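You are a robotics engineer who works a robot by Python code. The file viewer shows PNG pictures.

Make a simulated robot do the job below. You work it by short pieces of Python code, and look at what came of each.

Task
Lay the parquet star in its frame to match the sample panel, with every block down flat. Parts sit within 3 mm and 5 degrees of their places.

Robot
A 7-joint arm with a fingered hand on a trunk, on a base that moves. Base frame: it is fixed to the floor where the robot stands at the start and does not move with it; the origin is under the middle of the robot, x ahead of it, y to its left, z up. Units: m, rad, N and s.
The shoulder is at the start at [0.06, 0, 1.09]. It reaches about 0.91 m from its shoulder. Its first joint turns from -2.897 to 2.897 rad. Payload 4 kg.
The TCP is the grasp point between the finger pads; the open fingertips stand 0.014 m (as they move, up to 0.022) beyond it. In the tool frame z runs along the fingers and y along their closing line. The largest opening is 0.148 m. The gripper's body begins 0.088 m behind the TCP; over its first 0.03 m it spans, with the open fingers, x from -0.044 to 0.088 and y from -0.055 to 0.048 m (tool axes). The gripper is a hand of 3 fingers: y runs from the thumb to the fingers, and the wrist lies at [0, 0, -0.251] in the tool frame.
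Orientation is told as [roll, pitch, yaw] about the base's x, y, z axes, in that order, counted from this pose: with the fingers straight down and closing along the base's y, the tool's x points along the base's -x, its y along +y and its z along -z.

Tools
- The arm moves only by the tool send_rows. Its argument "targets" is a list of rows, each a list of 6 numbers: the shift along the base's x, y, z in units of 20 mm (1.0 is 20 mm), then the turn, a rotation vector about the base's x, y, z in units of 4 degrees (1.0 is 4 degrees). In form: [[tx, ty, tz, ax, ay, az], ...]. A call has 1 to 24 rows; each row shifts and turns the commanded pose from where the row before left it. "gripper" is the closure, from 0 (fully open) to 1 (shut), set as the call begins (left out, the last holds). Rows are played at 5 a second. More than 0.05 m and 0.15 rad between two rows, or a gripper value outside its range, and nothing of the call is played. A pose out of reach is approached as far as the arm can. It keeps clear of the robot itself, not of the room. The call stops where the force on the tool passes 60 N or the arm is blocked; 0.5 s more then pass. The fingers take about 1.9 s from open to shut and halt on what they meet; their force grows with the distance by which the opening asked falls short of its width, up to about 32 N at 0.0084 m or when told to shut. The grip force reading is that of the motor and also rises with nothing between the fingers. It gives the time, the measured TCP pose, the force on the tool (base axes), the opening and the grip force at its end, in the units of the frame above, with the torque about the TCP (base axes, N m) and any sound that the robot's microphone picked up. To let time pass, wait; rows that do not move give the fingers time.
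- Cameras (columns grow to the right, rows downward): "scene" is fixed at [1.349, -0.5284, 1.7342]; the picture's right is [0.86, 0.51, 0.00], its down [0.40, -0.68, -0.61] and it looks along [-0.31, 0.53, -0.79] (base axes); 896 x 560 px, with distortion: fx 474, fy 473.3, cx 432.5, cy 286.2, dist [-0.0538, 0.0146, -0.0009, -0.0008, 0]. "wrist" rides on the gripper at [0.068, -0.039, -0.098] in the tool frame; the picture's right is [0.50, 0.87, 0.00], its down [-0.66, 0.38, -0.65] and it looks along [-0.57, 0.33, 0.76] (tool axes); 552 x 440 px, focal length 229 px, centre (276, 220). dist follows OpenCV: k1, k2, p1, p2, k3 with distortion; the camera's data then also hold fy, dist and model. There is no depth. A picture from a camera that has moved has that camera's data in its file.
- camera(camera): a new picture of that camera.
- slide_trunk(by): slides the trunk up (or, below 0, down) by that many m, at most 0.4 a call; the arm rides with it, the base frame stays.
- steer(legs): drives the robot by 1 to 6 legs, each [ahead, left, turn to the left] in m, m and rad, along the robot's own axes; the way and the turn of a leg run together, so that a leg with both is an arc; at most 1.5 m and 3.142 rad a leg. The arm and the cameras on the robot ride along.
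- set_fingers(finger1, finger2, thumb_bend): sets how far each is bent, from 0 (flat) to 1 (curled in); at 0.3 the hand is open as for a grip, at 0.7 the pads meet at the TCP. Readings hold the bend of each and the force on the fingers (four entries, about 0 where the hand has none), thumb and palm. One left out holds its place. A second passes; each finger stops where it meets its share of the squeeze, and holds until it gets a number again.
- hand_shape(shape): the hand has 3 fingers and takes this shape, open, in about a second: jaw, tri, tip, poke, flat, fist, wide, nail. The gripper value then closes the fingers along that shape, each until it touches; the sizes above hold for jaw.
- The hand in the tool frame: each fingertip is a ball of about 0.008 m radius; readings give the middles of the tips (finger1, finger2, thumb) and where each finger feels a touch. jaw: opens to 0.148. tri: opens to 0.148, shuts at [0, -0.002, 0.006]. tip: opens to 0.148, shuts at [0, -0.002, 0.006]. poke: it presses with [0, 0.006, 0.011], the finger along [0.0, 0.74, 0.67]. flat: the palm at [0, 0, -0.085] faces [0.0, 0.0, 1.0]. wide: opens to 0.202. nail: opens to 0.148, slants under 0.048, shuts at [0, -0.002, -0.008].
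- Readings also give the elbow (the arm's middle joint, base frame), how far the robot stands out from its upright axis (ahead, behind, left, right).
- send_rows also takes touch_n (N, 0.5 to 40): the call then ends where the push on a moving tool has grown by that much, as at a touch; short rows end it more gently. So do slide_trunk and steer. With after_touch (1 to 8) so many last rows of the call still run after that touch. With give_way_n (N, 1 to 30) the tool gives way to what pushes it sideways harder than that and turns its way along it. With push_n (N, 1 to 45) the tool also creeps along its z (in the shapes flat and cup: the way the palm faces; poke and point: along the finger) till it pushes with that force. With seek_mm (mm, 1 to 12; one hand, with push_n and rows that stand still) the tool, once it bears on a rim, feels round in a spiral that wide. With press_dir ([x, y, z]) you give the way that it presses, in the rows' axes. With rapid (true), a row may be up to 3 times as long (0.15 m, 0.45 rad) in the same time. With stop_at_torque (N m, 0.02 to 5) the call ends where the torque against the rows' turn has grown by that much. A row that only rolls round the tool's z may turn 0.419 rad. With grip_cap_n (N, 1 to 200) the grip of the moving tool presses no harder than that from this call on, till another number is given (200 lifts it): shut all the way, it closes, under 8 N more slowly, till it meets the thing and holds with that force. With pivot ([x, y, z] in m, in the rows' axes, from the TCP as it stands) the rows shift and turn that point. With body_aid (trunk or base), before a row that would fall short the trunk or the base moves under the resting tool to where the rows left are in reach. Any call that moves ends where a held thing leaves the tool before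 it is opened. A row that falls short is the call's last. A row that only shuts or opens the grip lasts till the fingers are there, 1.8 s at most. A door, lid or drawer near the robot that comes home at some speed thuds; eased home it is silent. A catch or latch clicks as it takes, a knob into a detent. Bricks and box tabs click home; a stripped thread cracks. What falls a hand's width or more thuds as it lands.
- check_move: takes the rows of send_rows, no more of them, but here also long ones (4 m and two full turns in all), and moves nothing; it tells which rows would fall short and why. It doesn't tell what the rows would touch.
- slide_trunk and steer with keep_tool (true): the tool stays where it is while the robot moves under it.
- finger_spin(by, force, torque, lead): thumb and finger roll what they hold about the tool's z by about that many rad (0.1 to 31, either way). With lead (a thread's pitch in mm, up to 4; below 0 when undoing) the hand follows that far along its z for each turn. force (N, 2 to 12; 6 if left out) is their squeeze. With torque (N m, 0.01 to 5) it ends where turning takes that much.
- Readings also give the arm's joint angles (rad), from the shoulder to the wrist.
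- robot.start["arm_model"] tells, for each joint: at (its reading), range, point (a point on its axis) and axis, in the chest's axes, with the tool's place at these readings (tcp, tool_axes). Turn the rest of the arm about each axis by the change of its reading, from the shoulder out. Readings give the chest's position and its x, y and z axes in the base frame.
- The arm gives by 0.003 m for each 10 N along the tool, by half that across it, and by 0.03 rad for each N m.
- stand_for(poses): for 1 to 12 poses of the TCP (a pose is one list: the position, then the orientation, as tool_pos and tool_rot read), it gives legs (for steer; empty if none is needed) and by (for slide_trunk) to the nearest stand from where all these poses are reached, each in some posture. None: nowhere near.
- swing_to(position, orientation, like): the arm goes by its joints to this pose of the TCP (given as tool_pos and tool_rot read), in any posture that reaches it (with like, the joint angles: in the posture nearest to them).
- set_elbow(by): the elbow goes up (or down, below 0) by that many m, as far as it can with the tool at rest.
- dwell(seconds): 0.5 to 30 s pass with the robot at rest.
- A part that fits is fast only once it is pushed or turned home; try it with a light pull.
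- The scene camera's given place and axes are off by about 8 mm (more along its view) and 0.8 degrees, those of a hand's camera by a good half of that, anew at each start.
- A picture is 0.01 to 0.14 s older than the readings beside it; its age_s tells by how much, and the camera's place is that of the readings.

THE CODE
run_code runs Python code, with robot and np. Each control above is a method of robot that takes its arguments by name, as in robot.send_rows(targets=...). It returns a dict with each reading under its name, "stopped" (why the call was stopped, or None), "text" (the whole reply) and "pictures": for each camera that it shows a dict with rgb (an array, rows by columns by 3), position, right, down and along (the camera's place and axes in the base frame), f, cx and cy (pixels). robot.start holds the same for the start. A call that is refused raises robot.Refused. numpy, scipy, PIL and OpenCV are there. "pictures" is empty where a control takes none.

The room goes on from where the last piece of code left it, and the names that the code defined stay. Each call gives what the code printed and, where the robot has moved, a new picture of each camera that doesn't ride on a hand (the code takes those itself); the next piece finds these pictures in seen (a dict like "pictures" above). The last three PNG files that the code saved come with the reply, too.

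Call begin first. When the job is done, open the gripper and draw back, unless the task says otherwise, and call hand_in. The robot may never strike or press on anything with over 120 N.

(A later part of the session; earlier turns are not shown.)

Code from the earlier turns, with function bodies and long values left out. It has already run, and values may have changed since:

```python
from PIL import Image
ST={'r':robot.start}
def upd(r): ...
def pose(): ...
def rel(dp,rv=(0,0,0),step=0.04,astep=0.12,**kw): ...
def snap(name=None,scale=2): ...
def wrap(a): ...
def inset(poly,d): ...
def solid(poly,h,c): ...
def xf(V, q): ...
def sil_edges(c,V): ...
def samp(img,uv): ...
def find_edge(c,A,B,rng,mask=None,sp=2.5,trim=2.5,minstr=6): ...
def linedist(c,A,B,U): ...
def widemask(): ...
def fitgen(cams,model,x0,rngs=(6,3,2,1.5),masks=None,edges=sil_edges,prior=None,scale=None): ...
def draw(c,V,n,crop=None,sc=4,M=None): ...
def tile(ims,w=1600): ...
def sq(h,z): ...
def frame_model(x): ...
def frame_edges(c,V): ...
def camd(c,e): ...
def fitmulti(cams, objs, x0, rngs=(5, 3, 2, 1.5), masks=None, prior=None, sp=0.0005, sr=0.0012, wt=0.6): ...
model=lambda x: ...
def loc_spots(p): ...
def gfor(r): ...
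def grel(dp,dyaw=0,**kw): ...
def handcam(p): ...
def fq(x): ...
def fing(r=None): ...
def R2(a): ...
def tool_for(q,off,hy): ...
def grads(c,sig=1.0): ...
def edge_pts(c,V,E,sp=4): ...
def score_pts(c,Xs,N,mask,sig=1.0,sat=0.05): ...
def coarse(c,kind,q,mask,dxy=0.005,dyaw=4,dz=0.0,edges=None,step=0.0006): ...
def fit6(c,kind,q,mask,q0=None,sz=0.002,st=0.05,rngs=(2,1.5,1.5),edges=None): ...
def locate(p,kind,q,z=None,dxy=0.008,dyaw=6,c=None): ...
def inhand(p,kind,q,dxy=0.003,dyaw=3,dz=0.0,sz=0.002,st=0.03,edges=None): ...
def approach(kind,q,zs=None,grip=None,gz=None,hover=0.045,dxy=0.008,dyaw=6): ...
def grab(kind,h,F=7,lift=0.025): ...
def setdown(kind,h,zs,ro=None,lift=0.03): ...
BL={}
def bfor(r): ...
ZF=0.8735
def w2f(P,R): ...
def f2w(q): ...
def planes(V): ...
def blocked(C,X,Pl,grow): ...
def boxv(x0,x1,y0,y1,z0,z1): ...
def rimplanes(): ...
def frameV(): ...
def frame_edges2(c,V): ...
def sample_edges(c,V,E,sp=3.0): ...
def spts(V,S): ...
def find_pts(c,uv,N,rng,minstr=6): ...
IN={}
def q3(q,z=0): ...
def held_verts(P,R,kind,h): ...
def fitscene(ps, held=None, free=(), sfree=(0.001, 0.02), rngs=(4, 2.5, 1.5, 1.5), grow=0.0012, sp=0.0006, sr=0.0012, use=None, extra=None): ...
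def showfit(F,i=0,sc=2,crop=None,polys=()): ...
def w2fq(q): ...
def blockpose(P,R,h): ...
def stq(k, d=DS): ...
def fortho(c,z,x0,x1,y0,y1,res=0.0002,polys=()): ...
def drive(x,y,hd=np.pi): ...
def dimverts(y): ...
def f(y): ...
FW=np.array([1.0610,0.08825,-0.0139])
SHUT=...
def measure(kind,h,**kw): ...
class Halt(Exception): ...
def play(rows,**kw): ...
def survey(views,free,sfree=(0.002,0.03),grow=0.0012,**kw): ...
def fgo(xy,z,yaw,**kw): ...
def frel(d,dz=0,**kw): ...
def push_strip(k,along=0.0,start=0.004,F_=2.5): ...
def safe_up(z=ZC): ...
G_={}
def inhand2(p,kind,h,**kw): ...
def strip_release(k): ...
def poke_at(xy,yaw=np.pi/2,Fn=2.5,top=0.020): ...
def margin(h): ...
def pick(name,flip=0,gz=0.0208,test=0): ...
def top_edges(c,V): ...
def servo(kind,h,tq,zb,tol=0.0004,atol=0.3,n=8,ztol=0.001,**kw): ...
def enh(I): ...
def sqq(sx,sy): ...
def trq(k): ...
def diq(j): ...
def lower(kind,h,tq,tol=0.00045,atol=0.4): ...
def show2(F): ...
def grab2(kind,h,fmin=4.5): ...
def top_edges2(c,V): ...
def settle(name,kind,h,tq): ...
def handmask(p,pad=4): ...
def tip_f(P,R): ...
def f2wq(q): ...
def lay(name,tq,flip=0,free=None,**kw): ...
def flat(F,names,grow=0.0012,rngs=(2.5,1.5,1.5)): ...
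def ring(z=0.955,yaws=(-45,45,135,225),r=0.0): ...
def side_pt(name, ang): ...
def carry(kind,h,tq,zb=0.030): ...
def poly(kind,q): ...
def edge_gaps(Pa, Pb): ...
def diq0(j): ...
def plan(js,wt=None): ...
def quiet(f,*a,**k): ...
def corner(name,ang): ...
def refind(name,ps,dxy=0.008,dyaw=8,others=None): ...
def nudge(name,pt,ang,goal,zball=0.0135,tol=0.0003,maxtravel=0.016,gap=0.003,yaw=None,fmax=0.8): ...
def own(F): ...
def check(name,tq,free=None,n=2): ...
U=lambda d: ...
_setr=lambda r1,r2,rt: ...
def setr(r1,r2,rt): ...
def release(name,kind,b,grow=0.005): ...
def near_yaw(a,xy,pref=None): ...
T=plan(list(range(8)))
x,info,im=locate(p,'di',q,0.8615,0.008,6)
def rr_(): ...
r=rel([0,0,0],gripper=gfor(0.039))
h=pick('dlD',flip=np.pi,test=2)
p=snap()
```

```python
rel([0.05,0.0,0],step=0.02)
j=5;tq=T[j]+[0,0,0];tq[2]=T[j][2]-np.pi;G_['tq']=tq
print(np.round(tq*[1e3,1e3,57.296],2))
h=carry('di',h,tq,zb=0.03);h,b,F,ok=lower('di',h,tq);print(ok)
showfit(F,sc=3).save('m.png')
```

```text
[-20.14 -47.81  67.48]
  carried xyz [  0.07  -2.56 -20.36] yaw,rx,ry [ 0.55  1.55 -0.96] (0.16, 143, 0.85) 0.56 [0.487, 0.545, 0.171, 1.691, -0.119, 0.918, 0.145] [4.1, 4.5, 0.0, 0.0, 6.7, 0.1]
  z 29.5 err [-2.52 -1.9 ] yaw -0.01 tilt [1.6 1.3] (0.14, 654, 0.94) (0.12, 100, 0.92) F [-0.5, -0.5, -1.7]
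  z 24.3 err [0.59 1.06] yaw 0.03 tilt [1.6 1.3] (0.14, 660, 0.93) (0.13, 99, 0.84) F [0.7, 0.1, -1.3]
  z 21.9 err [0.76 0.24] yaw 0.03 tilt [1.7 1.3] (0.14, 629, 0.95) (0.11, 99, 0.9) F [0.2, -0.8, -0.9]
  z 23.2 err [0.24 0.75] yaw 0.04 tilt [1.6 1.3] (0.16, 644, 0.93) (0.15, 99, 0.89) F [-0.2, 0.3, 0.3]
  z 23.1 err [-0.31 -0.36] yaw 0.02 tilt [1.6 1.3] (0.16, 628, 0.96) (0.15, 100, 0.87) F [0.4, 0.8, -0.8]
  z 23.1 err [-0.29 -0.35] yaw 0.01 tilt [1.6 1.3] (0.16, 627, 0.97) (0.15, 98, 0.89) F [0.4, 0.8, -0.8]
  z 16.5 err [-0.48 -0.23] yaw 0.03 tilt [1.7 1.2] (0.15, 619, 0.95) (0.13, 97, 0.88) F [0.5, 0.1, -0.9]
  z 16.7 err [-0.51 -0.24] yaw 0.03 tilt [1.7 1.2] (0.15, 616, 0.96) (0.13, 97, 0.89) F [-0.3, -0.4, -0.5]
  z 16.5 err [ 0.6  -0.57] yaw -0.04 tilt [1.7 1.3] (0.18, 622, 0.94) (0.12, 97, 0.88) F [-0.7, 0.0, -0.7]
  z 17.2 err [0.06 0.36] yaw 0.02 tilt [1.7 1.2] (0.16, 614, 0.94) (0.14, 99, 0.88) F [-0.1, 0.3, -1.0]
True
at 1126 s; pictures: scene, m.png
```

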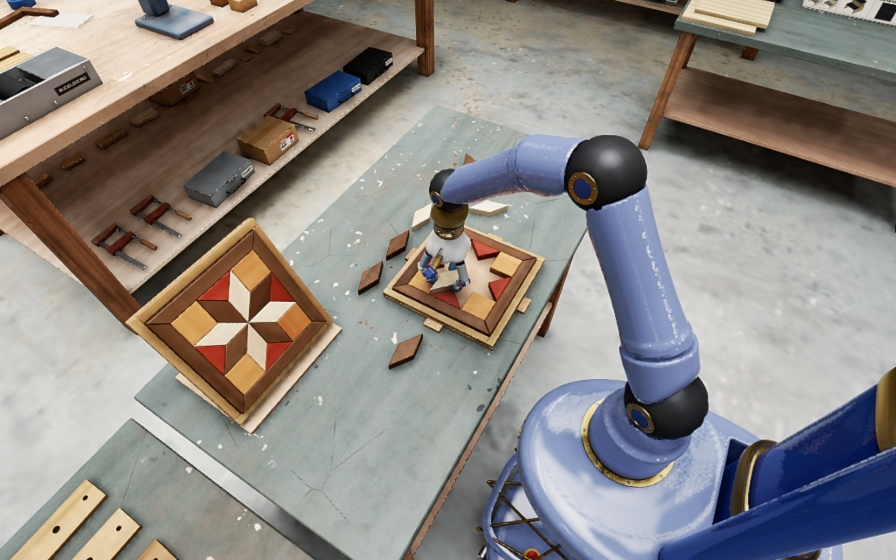

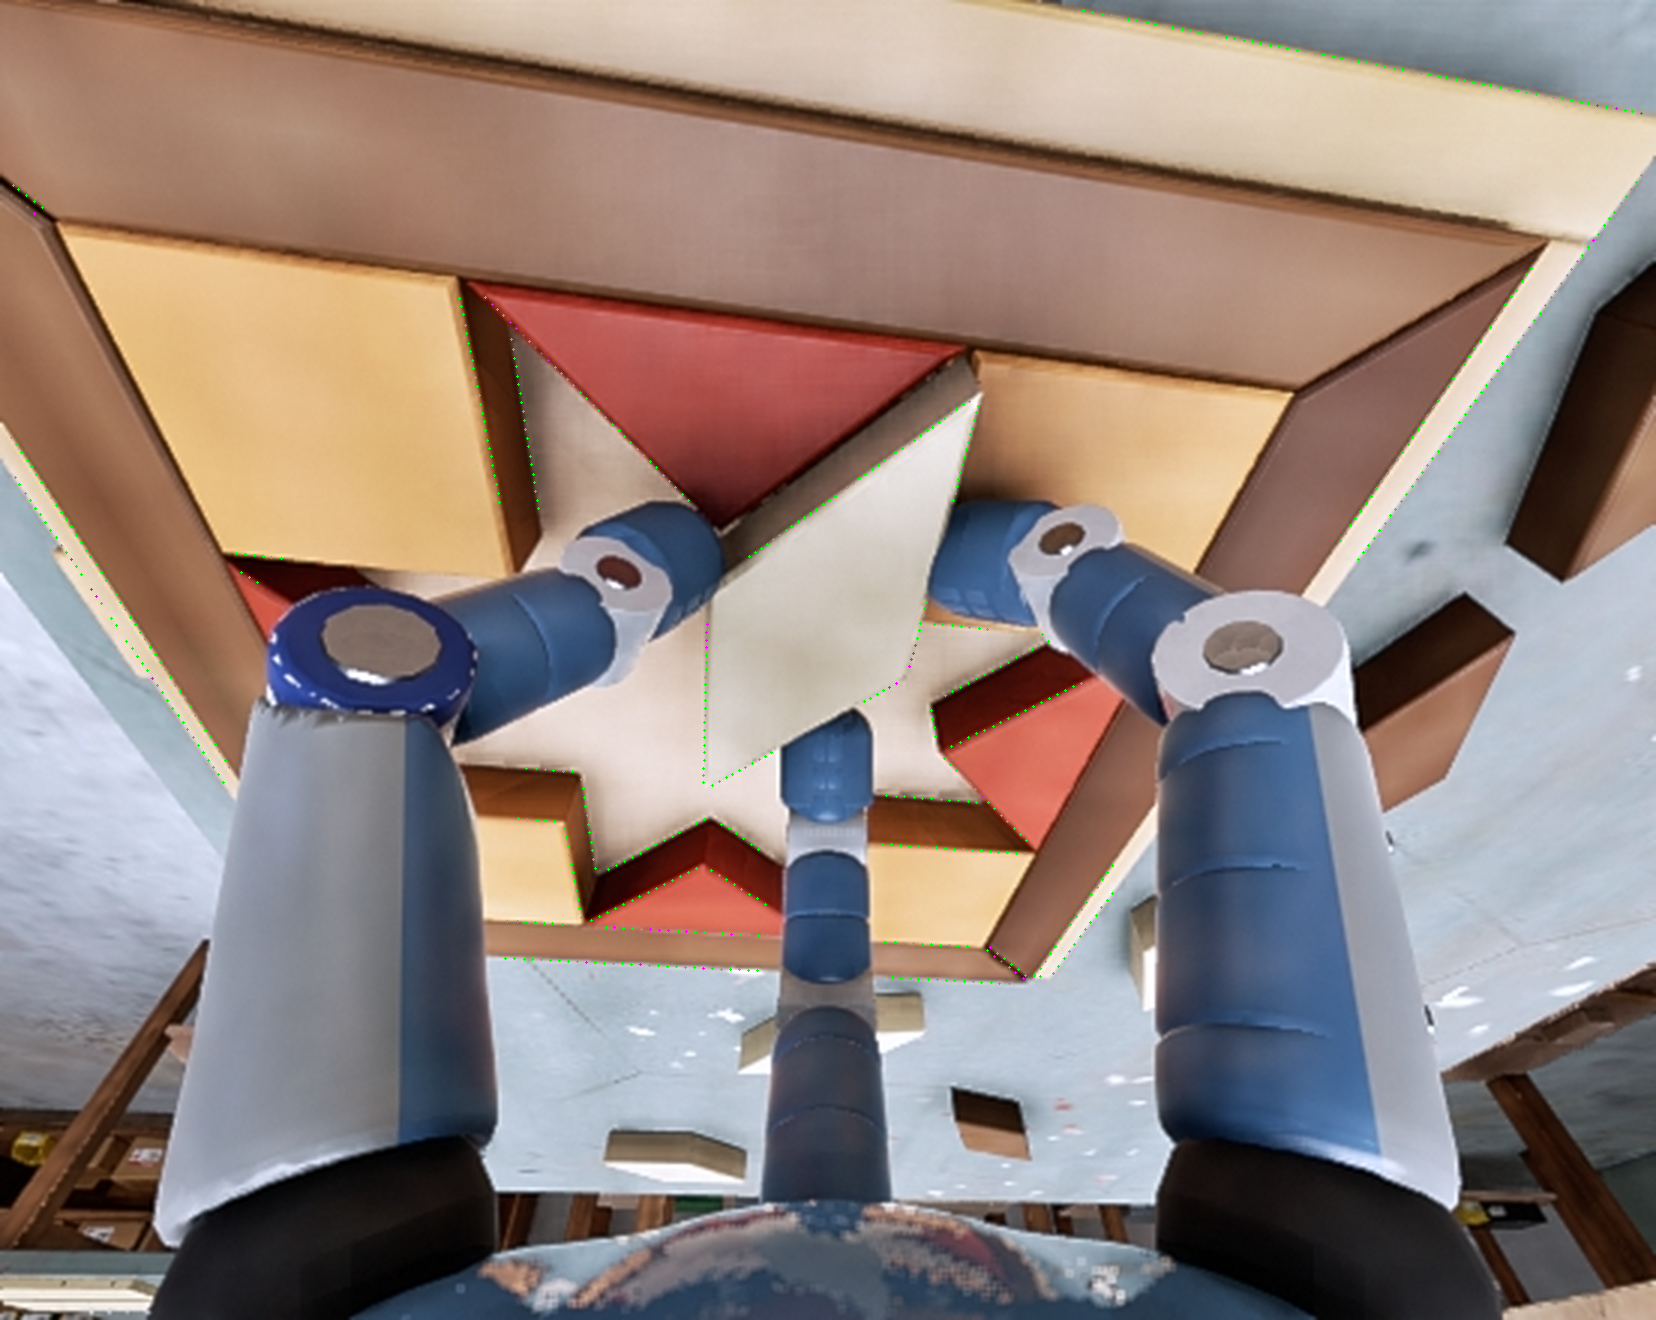

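```python
settle('dlD','di',h,tq);F=check('dlD',tq);show2(F)
```

```text
before release [-0.09 -0.61] z 13.9 yaw 0.48 [1.4 1.3] (0.17, 611, 0.94) (0.13, 99, 0.83) [-0.5, -0.5, -1.1]
  ease 0.0292 [0.0, 0.0, 0.0, 0.0, 0.0, 0.0]
  released [0.0, 0.1, 0.0, 0.0, 0.0, 0.0] [0.0, 0.0, 0.2] None
  => dlD off target [2.19 1.4 ] -2.13 +- [0.08 0.13] (0.17, 1978, 0.91) own (191, 0.91) score 0.81
   dlD xyz [-1.796e+01 -4.664e+01  2.000e-02] yaw,rx,ry [65.45 -0.61  0.09] 216 0.15
at 1140 s; pictures: scene, m.png
```

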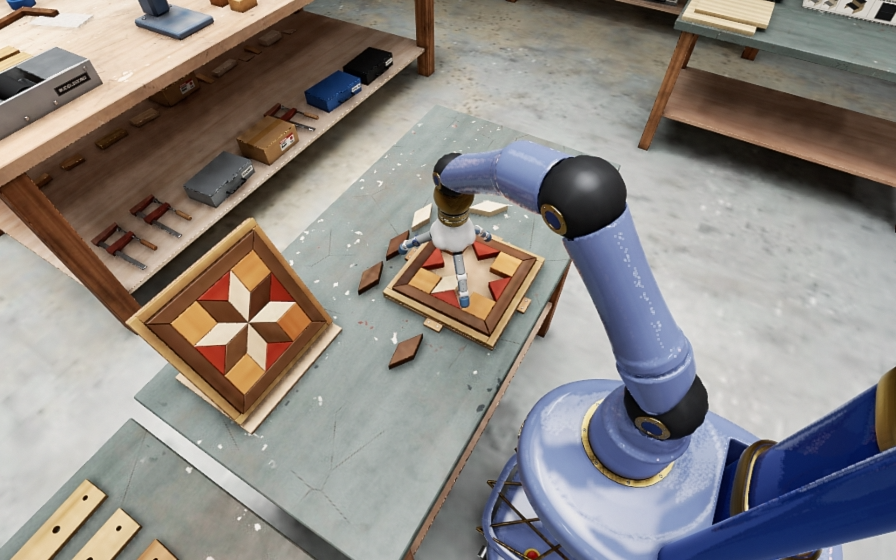

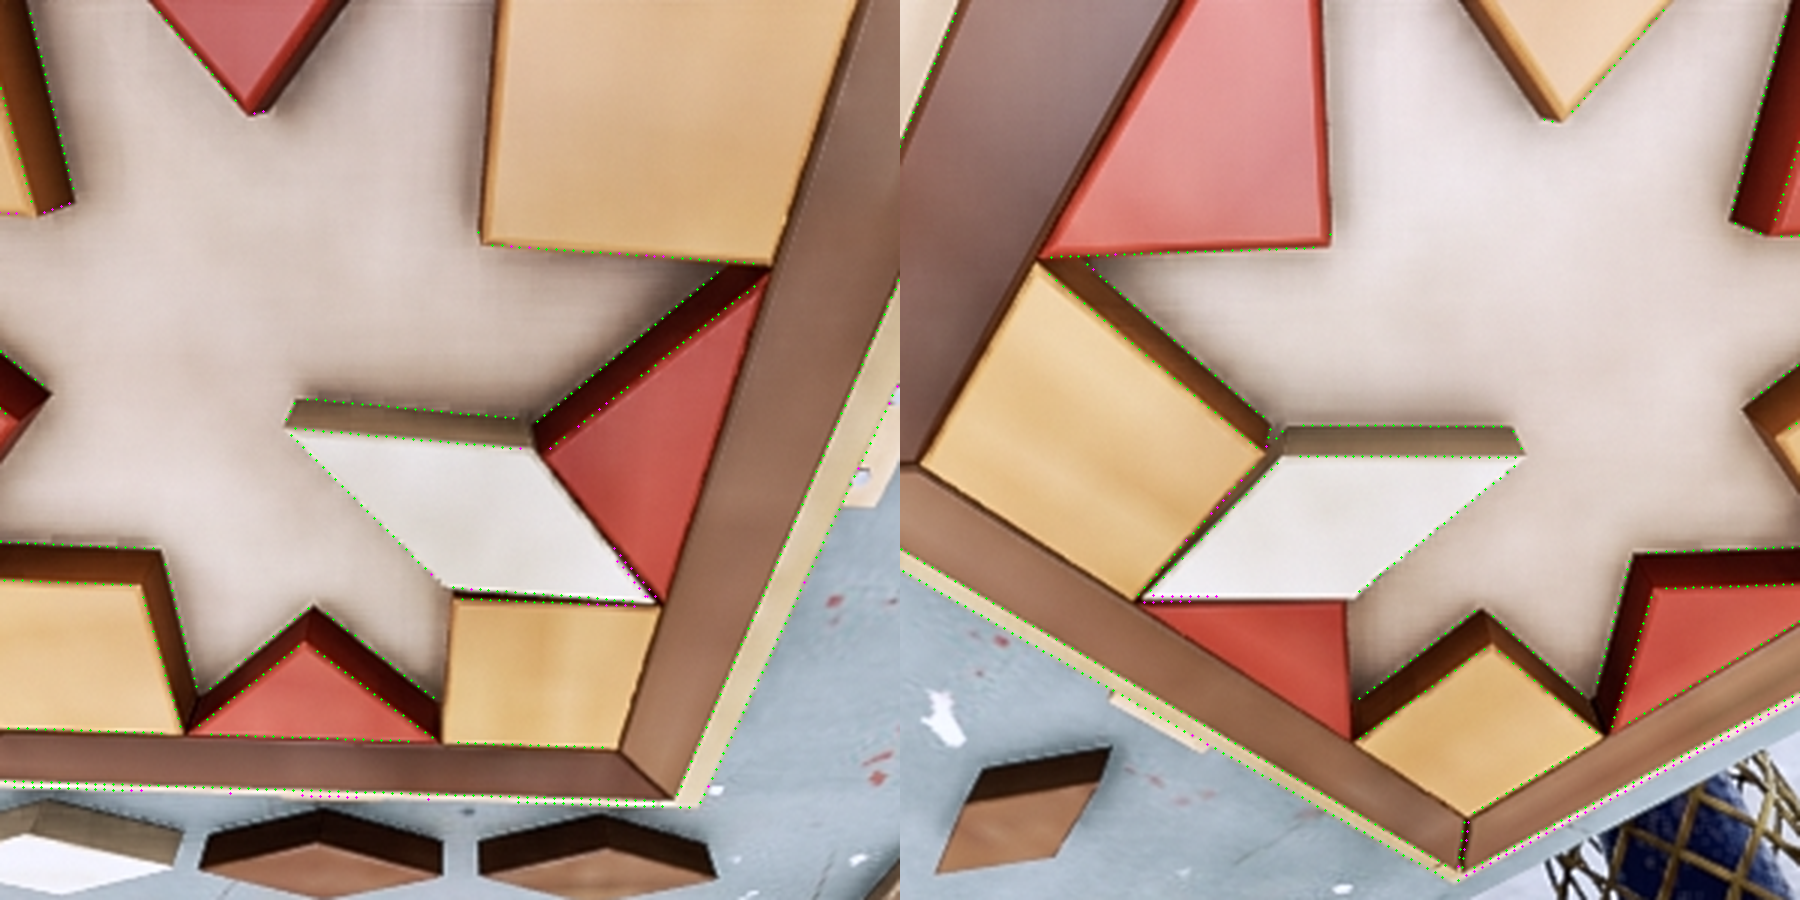

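```python
print(np.round(poly('di',IN['dlD'][1])*1e3,1));print(np.round(poly('di',tq)*1e3,1))
```

```text
[[-39.  -92.3]
 [  1.1 -55.1]
 [  3.1  -0.5]
 [-37.  -37.7]]
[[-39.5 -94.5]
 [ -0.8 -55.8]
 [ -0.8  -1.1]
 [-39.5 -39.8]]
at 1140 s; pictures: none, as the robot has not moved
```

```python
def edge_pt(name,i,s):
    P=poly(*IN[name]);return P[i]+(P[(i+1)%len(P)]-P[i])*s
nudge('dlD',edge_pt('dlD',1,0.55),np.radians(203),0.0021)
F=check('dlD',tq,free=['sqD','trD']);show2(F);print(np.round(poly('di',IN['dlD'][1])*1e3,1))
```

```text
nudge 0.0 moved 0.63 [-18.48 -46.79  65.29] (0.23, 869, 0.88) [-0.2, 0.3, -0.1] 0.0
   nudge 0.9 moved 0.63 [-18.43 -46.9   65.41] (0.23, 867, 0.89) [0.1, 1.0, -0.5] 0.0
   nudge 1.8 moved 0.61 [-18.38 -46.94  65.51] (0.24, 863, 0.88) [-0.2, 0.2, 0.6] 0.1
   nudge 2.7 moved 0.81 [-18.64 -46.88  65.78] (0.24, 864, 0.89) [-0.3, -0.3, 0.3] 0.0
   nudge 3.4 moved 0.81 [-18.61 -46.92  65.96] (0.23, 865, 0.88) [0.4, 0.0, 0.7] 0.1
   nudge 4.2 moved 1.33 [-19.18 -46.92  66.28] (0.21, 863, 0.89) [0.1, -0.3, -0.7] 0.2
   nudge 4.7 moved 1.44 [-19.27 -46.99  66.38] (0.23, 863, 0.89) [-0.5, 0.5, 0.4] 0.1
   nudge 5.1 moved 1.94 [-19.82 -46.96  66.86] (0.24, 861, 0.9) [-0.2, 0.1, -0.3] 0.1
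  => dlD off target [0.71 1.33] -0.48 +- [0.08 0.14] (0.15, 2044, 0.9) own (170, 0.9) score 0.8
     sqD [ -66.82  -68.01 -180.05] (101, 0.82)
     trD [ -0.53 -79.65   0.09] (117, 0.99)
   dlD xyz [-19.21 -46.87  -0.1 ] yaw,rx,ry [67.61 -0.69  0.14] 173 0.14
[[-39.2 -93. ]
 [ -0.2 -54.7]
 [  0.3   0. ]
 [-38.7 -38.3]]
at 1164 s; pictures: scene, m.png
```

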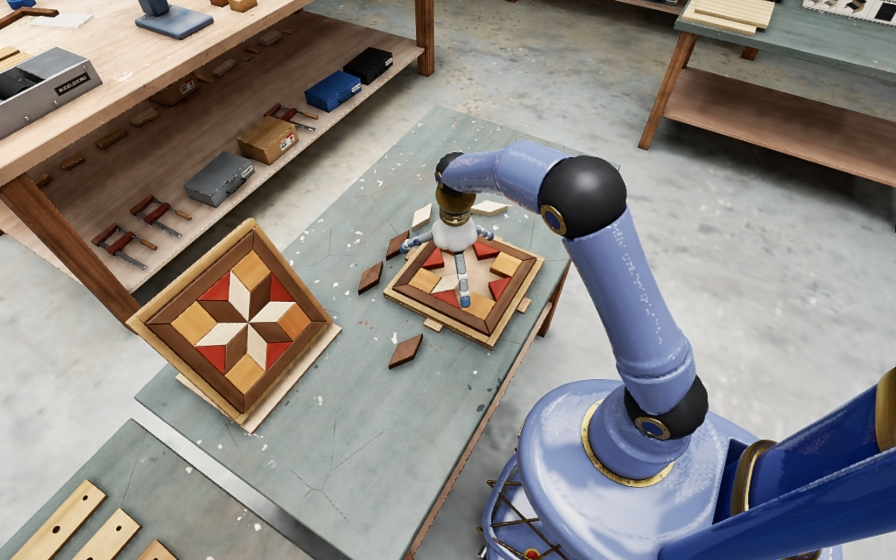

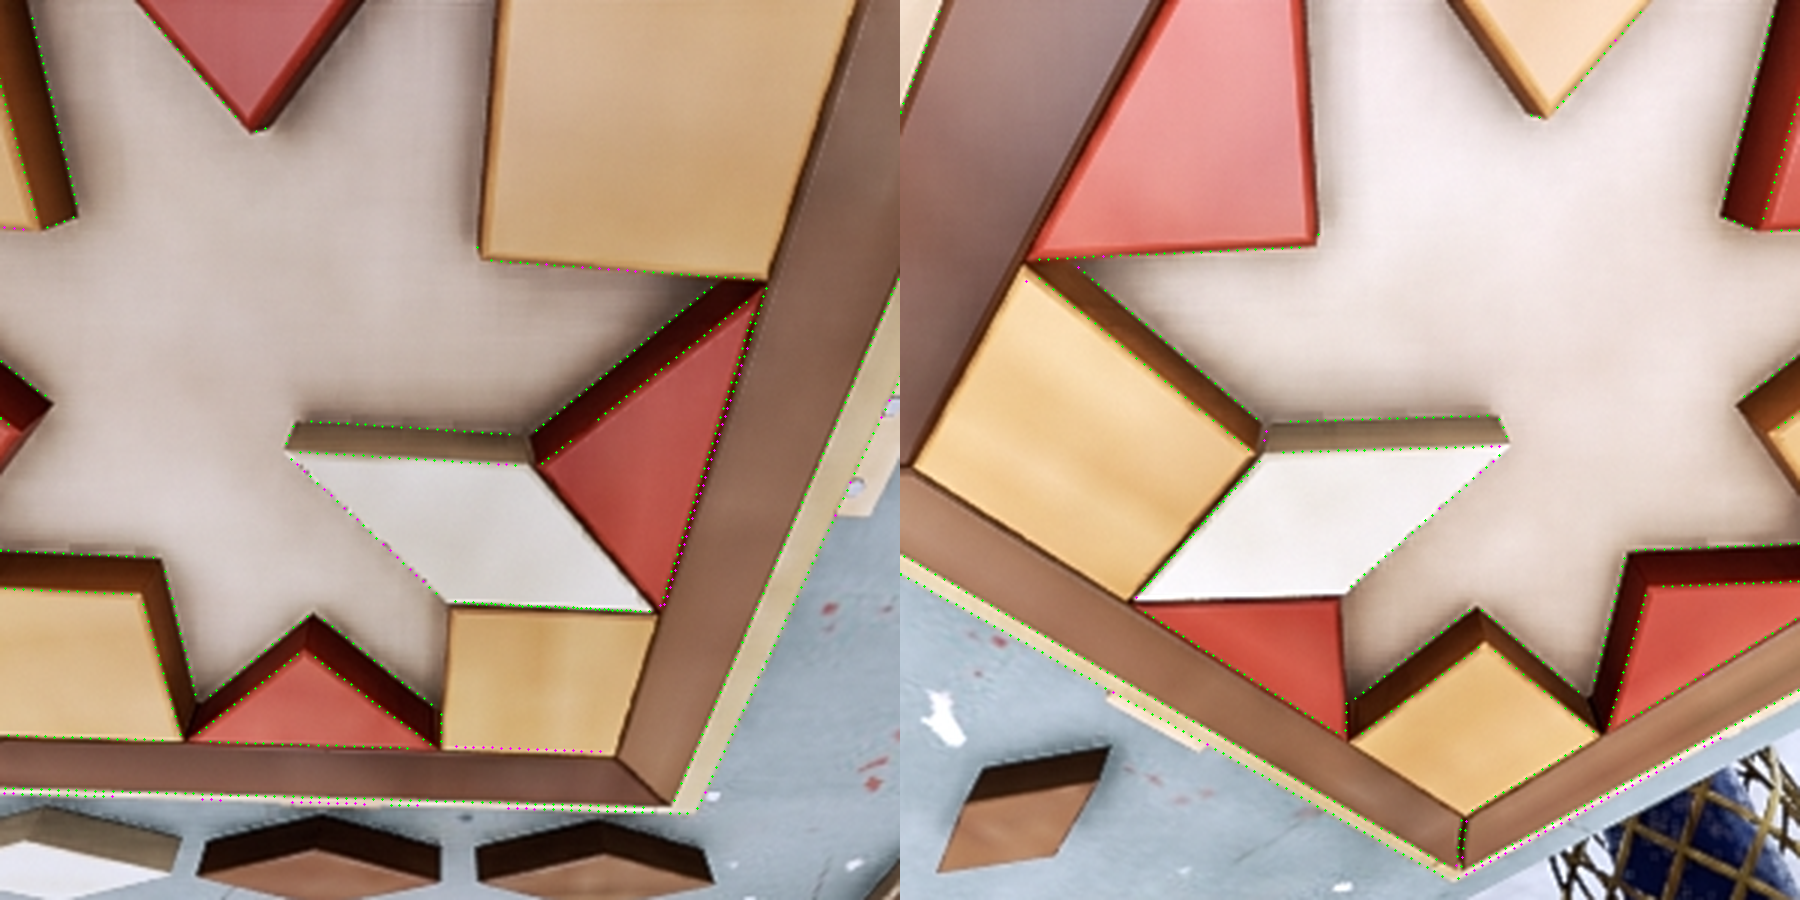

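```python
def meas1(name,free=None,**kw):
    F=fitscene([snap()],free=[name]+(free or []),sfree=(0.001,0.02),rngs=(3,2,1.5),**kw);IN[name][1]=F['q'][name];G_['F']=F;return F
def drag(name,goal,yaw,pt=None,Fn=3.5,tol=0.0005,n=10,lead=0.0):
    if pose()[0][2]<ZF+0.05 and ST['r']['shape']!='poke': safe_up(ZF+0.06)
    pt=IN[name][1][:2].copy() if pt is None else np.array(pt)
    poke_at(pt,yaw,Fn=1.5);F=meas1(name);t0=tip_f(*F['tp'][0]);s0=IN[name][1][:2].copy()
    print('   on top',np.round(t0*1e3,1),np.round(IN[name][1]*[1e3,1e3,57.3],2),F['info'],own(F).get(name),ST['r']['force'])
    for k in range(n):
        d=np.array(goal[:2])-IN[name][1][:2];e=np.linalg.norm(d)
        if e<tol+lead: break
        st=d/e*min(0.001,max(0.0005,(e-lead)*0.6))
        w=R2(FW[2])@st/0.02
        r=upd(robot.send_rows(targets=[[0,0,0,0,0,0],[w[0],w[1],0,0,0,0],[0,0,0,0,0,0]],push_n=Fn,press_dir=[0,0,-1]))
        F=meas1(name);t=tip_f(*F['tp'][0])
        print('   drag tip',np.round((t-t0)*1e3,1),'blk',np.round((IN[name][1][:2]-s0)*1e3,2),np.round(IN[name][1]*[1e3,1e3,57.3],2),F['info'],own(F).get(name),r.get('mean force',r['force']),r['stopped'])
    return F
F=drag('dlD',[-0.0203,-0.0486],np.radians(110),lead=0.0003)
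showfit(F,sc=3).save('m.png')
```

```text
touch [1.0426, 0.0417, 0.906] [0.9, 0.6, 0.7]
   on top [-17.3 -46.5  27.3] [-19.29 -47.13  67.44] (0.26, 750, 0.85) (34, 0.92) [0.9, 0.6, 0.7]
   drag tip [-0.8 -1.2  0.3] blk [-0.17  0.04] [-19.47 -47.1   67.32] (0.24, 707, 0.87) (25, 0.81) [0.5, 0.7, 3.0] None
   drag tip [-1.5 -1.6 -0.3] blk [-0.31  0.04] [-19.6  -47.1   67.32] (0.23, 719, 0.89) (27, 0.87) [1.1, 1.3, 4.6] None
   drag tip [-1.6 -2.8  0.1] blk [-0.33 -0.03] [-19.62 -47.16  67.34] (0.23, 714, 0.88) (27, 0.9) [1.1, 0.3, 4.2] None
   drag tip [-1.6 -2.8  0.1] blk [-0.35 -0.07] [-19.64 -47.21  67.32] (0.24, 715, 0.88) (27, 0.9) [0.6, 0.7, 2.9] None
   drag tip [-2.  -3.9  0.2] blk [-0.44 -0.12] [-19.73 -47.25  67.4 ] (0.24, 750, 0.86) (26, 0.87) [0.8, 1.5, 2.9] None
   drag tip [-2.6 -4.5 -0.1] blk [-0.62 -0.22] [-19.91 -47.36  67.44] (0.24, 749, 0.87) (27, 0.9) [0.6, 0.8, 4.6] None
   drag tip [-2.6 -4.5 -0.1] blk [-0.62 -0.29] [-19.91 -47.42  67.43] (0.25, 750, 0.87) (27, 0.9) [1.2, 0.9, 3.7] None
   drag tip [-2.9 -5.7 -0. ] blk [-0.62 -0.38] [-19.91 -47.51  67.4 ] (0.24, 748, 0.85) (27, 0.9) [-0.2, 0.1, 4.1] None
   drag tip [-3.  -5.7 -0. ] blk [-0.57 -0.42] [-19.86 -47.55  67.43] (0.24, 748, 0.87) (27, 0.9) [-0.1, 0.2, 2.4] None
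   drag tip [-2.5 -5.5  0.3] blk [-0.67 -0.49] [-19.96 -47.63  67.49] (0.25, 742, 0.89) (30, 1.0) [0.2, 0.9, 2.6] None
at 1183 s; pictures: scene, m.png
```

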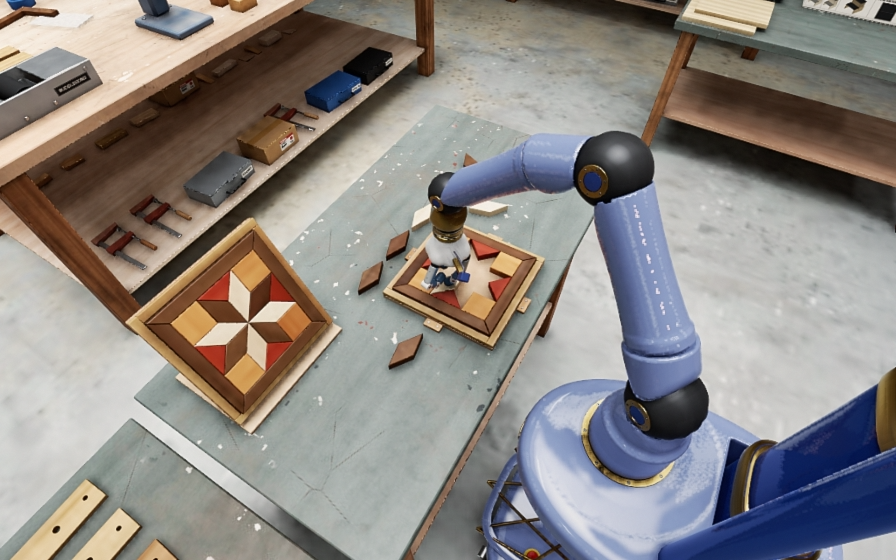

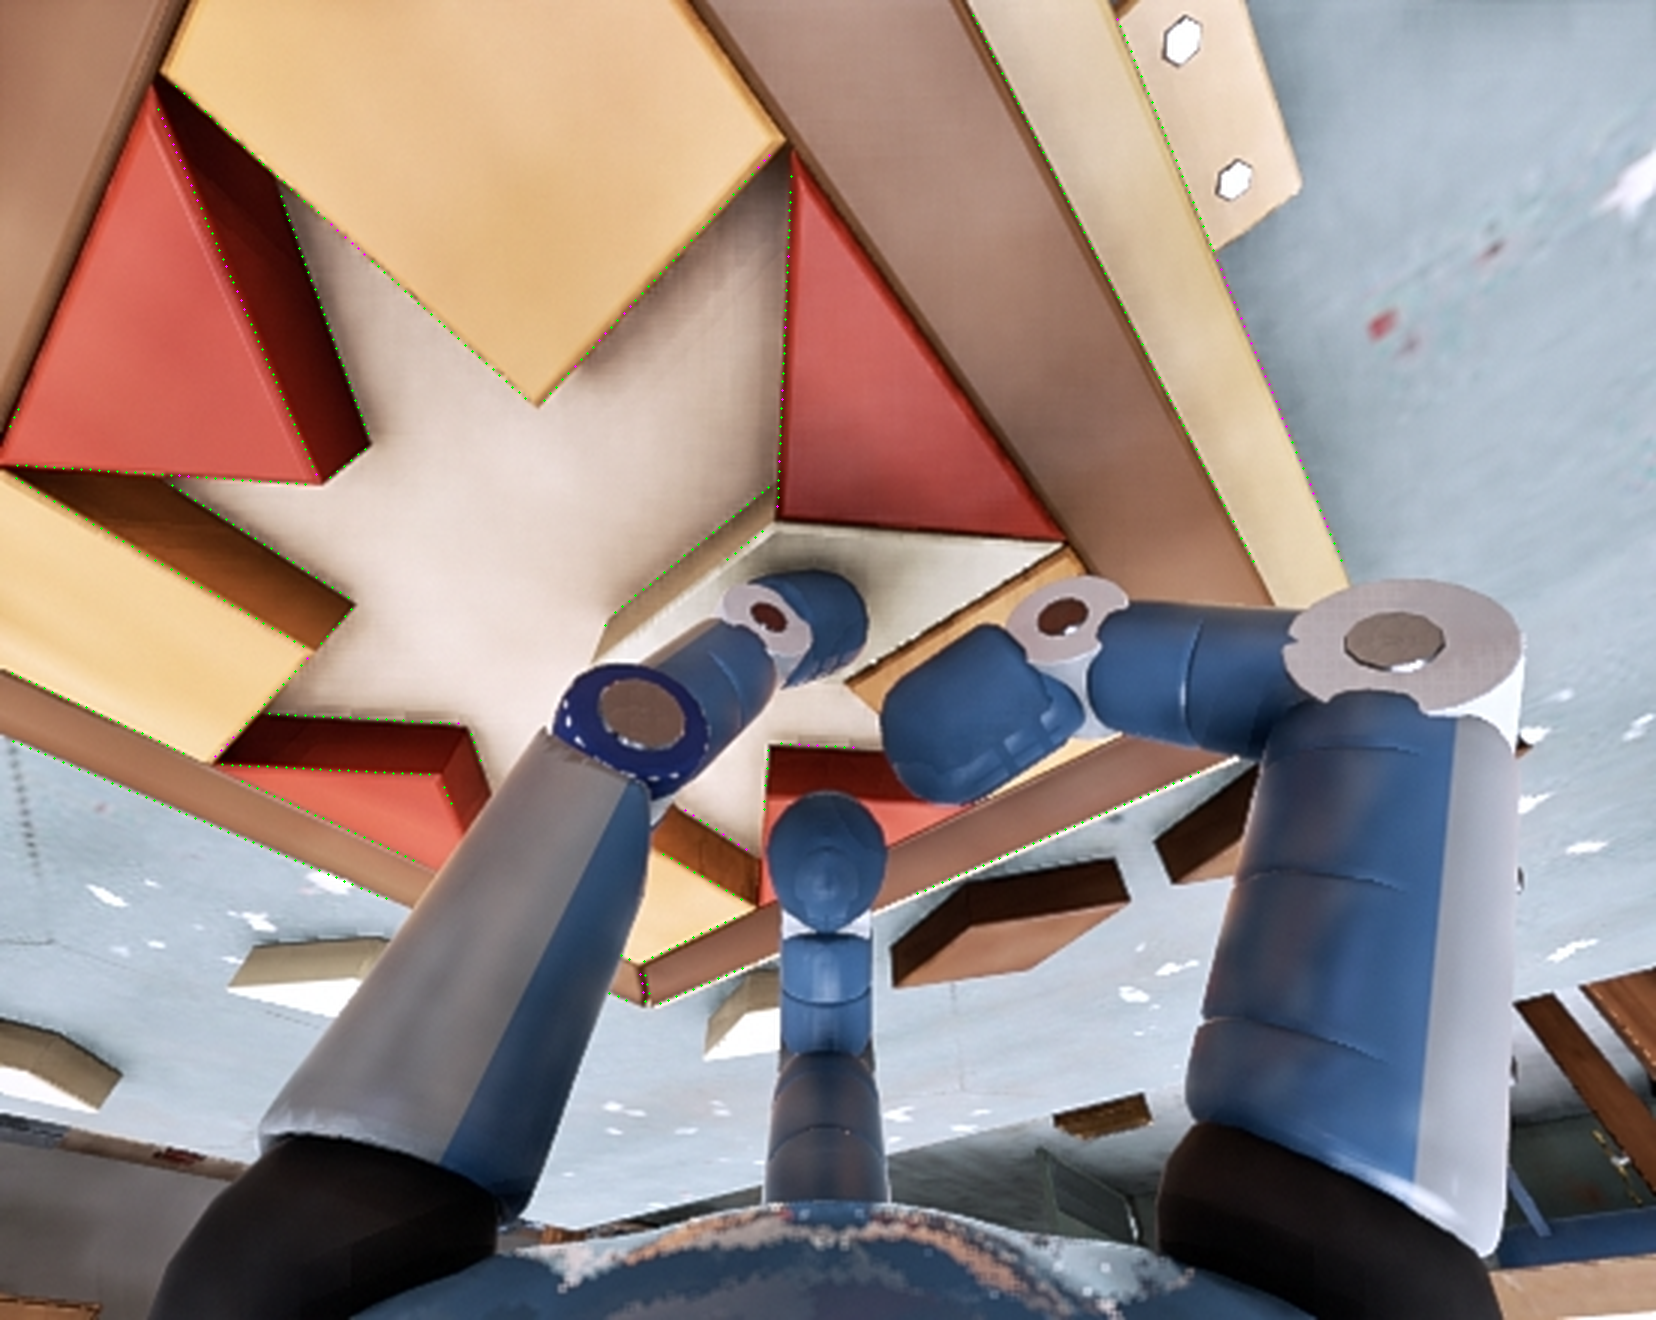

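```python
rel([0,0,0.004],step=0.001);safe_up(ZF+0.07)
F=check('dlD',tq);show2(F);print(np.round(poly('di',IN['dlD'][1])*1e3,1))
F=fitscene(F['ps'],free=['dlD','sqD','trD'],rngs=(2.5,1.5,1.5));print({k:np.round(v*[1e3,1e3,57.3],2) for k,v in F['q'].items()},{k:np.round(v*[1e3,1e3,57.3],2) for k,v in F['sdq'].items()})
```

```text
=> dlD off target [0.39 0.39] 0.1 +- [0.12 0.14] (0.16, 1905, 0.9) own (137, 0.92) score 0.77
   dlD xyz [-19.81 -47.65  -0.27] yaw,rx,ry [ 6.763e+01 -3.400e-01  1.000e-02] 154 0.13
[[-39.  -94.1]
 [ -0.4 -55.4]
 [ -0.5  -0.7]
 [-39.1 -39.4]]
{'dlD': array([-19.63, -47.51,  67.91]), 'sqD': array([ -68.13,  -68.01, -180.  ]), 'trD': array([-8.300e-01, -7.934e+01,  7.000e-02])} {'dlD': array([0.1 , 0.13, 0.17]), 'sqD': array([0.3 , 0.1 , 0.31]), 'trD': array([0.19, 0.14, 0.32])}
at 1194 s; pictures: scene, m.png
```

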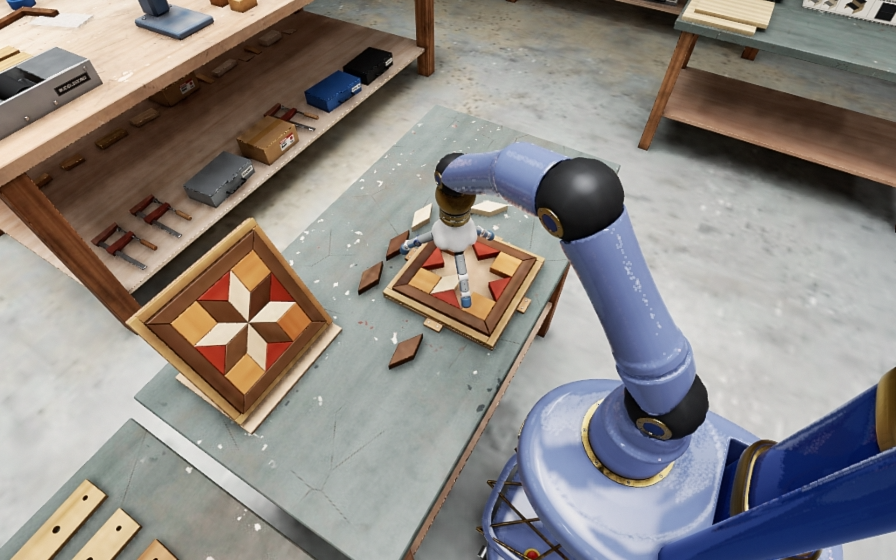

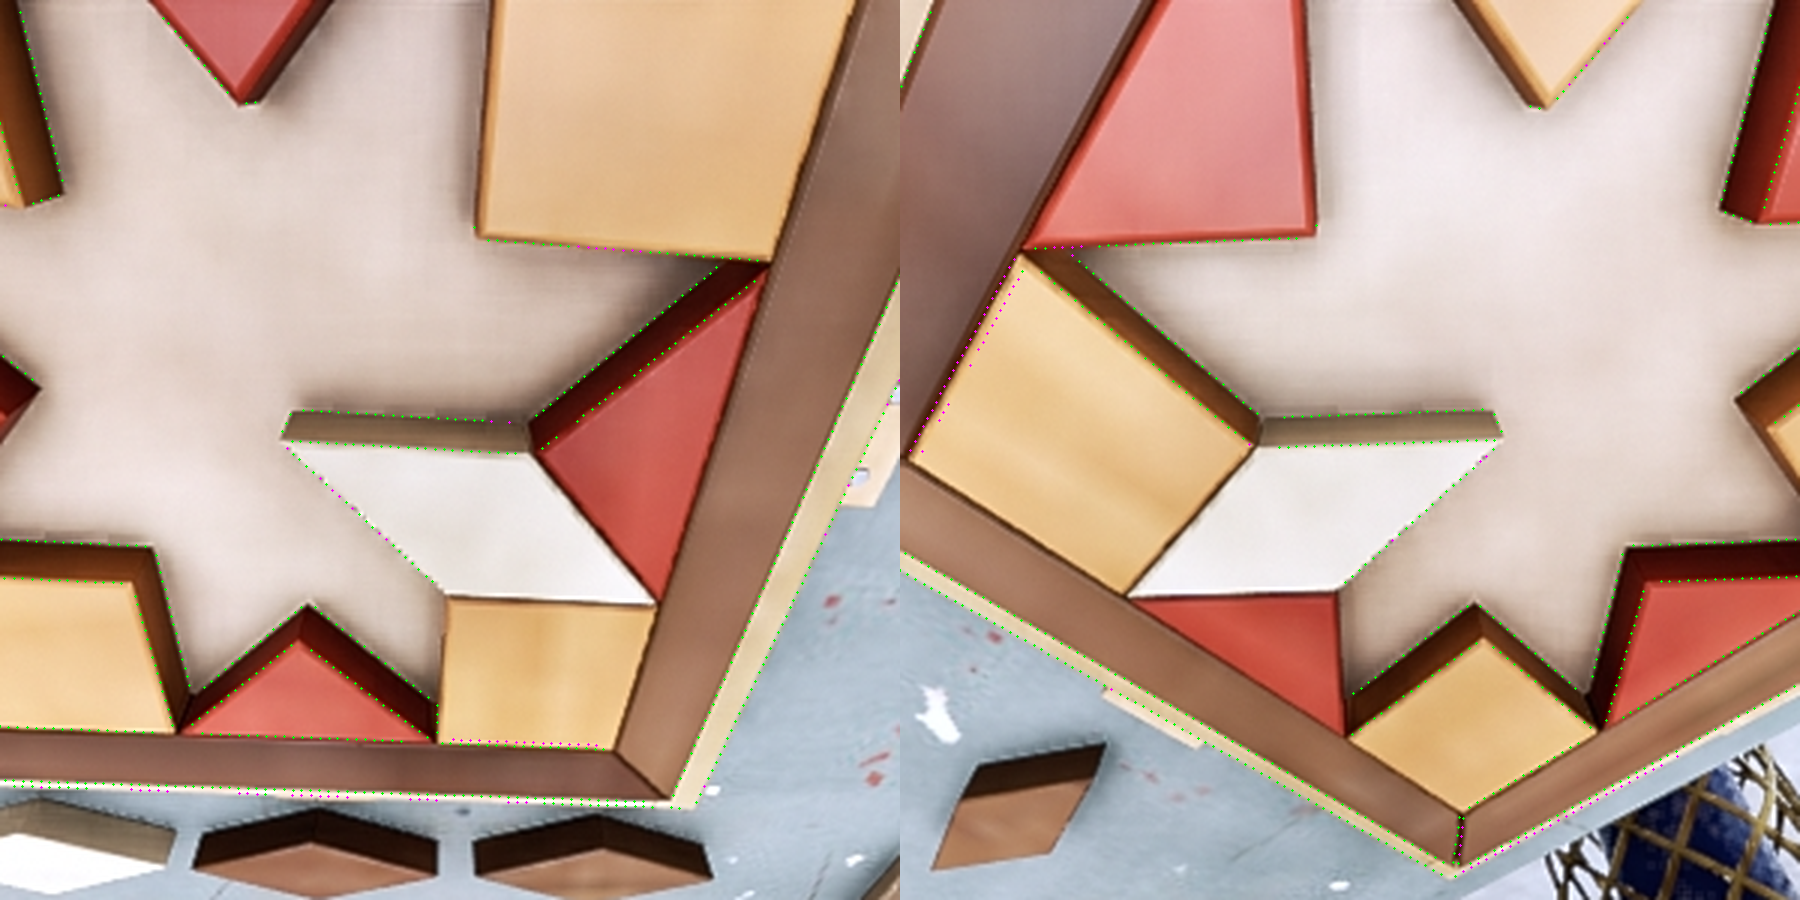

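```python
for k,v in F['q'].items(): IN[k][1]=v
IN['trD'][1][1]=-0.0796
T=plan([6,4,3,2,1,7,0])
j=6;tq=T[j].copy();tq[2]=wrap(tq[2]);G_['tq']=tq;print(np.round(tq*[1e3,1e3,57.296],2))
rel([0,0,0],grip_cap_n=12)
h=pick('ddD',flip=np.pi)
print(ST['r']['joint angles'])
```

```text
slot 6 dev [ 0.17 -0.81] -0.03 gaps [1.1 1.  1.2 1.3 0.9 1.3 1.4 1.7]
  slot 4 dev [-0.37 -0.05] 0.29 gaps [1.3 1.  1.1 1.  1.  1.1 1.4 1.4]
  slot 3 dev [-0.5   0.42] 0.33 gaps [1.3 1.1 1.5 1.3 1.4 1.4 1.9 1.5]
  slot 2 dev [-0.47  1.66] -0.07 gaps [1.2 1.4 1.4 1.8 1.5 1.9 1.5 1.4]
  slot 1 dev [ 0.13 -0.05] -0.16 gaps [1.3 1.1 0.6 1.  1.4 1.5 0.8 1.4]
  slot 7 dev [ 0.97 -0.56] 0.33 gaps [1.4 1.  1.2 1.4 1.7 1.4 1.3 1.4]
  slot 0 dev [ 0.04 -0.09] 0.44 gaps [1.6 0.9 0.7 0.8 1.4 0.8 1.4 1.3]
[ 19.97 -48.62 -67.53]
found xyz [ 1.04436e+03 -1.44760e+02  3.50000e-01] yaw,rx,ry [77.84] (0.08, 164, 0.98, 0.83)
  pre xyz [  0.03  -1.49 -21.2 ] yaw,rx,ry [ 0.23  0.09 -0.06] (0.13, 173, 0.89, 0.8)
  grip 0.028 0.028 [3.8, 4.2, 0.0, 0.0, 6.8, 0.0]
  shut xyz [ -0.41  -2.29 -22.05] yaw,rx,ry [ 0.    0.24 -0.26] (0.08, 142, 0.94, 0.73)
  lifted xyz [ -0.18  -2.48 -22.17] yaw,rx,ry [ 0.09 -1.02 -0.04] (0.13, 142, 0.87, 0.69) [4.5, 4.4, 0.0, 0.1, 7.3, 0.1]
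  margin 2.7
[0.15, 0.466, 0.237, 1.854, -0.14, 0.836, 0.368]
at 1207 s; pictures: scene
```

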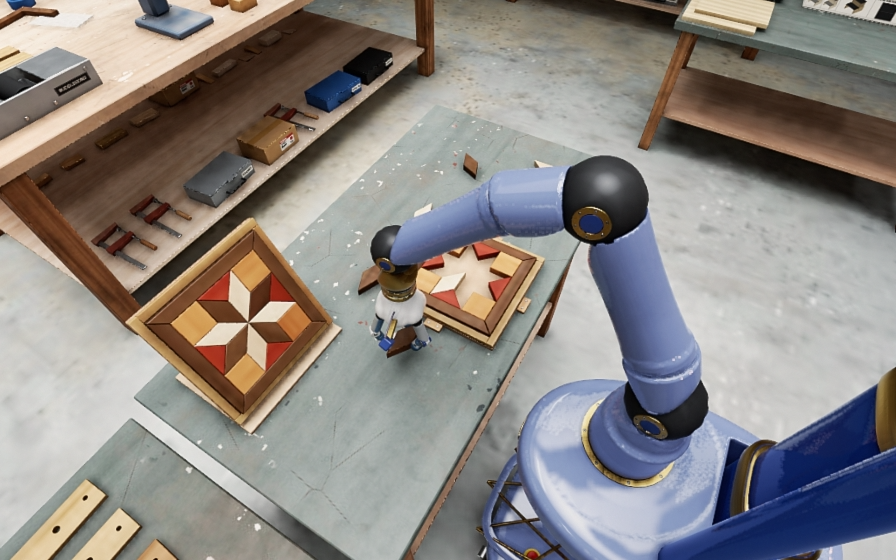

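```python
h=carry('di',h,tq,zb=0.03);h,b,F,ok=lower('di',h,tq);print(ok)
showfit(F,sc=3).save('m.png')
```

```text
carried xyz [  0.06  -2.67 -22.19] yaw,rx,ry [ 0.15 -1.87  0.38] (0.1, 140, 0.87) 0.7 [0.096, 0.463, -0.37, 1.861, 0.22, 0.862, 2.185] [4.4, 4.3, 0.0, 0.1, 7.2, 0.0]
  z 29.7 err [ 1.49 -1.06] yaw 0.22 tilt [-0.7  1.8] (0.17, 641, 0.96) (0.12, 96, 0.85) F [0.1, 0.3, -0.7]
  z 22.0 err [ 0.92 -0.35] yaw 0.3 tilt [-0.7  1.7] (0.2, 651, 0.91) (0.15, 94, 0.77) F [0.3, -0.6, -0.3]
  z 23.2 err [0.25 0.2 ] yaw 0.28 tilt [-0.7  1.7] (0.19, 660, 0.89) (0.15, 95, 0.74) F [-0.3, 0.3, -0.4]
  z 23.2 err [0.25 0.2 ] yaw 0.28 tilt [-0.7  1.7] (0.18, 659, 0.88) (0.15, 96, 0.74) F [-0.3, 0.3, -0.4]
  z 14.7 err [-0.02  0.49] yaw 0.45 tilt [-0.6  1.7] (0.2, 613, 0.87) (0.17, 96, 0.79) F [-1.3, 0.1, -0.6]
  z 14.9 err [-0.3   0.49] yaw 0.05 tilt [-0.6  1.7] (0.18, 612, 0.87) (0.18, 92, 0.82) F [0.6, 0.1, -0.5]
  z 14.7 err [-0.25  0.46] yaw 0.05 tilt [-0.6  1.7] (0.19, 611, 0.87) (0.22, 93, 0.8) F [-0.2, -0.4, -0.2]
  z 14.7 err [-0.25  0.46] yaw 0.03 tilt [-0.6  1.7] (0.18, 611, 0.87) (0.18, 94, 0.8) F [-0.1, 0.6, -0.2]
  z 15.3 err [ 0.14 -0.1 ] yaw 0.05 tilt [-0.5  1.8] (0.19, 612, 0.87) (0.17, 95, 0.78) F [-0.2, 0.4, 0.4]
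True
at 1217 s; pictures: scene, m.png
```

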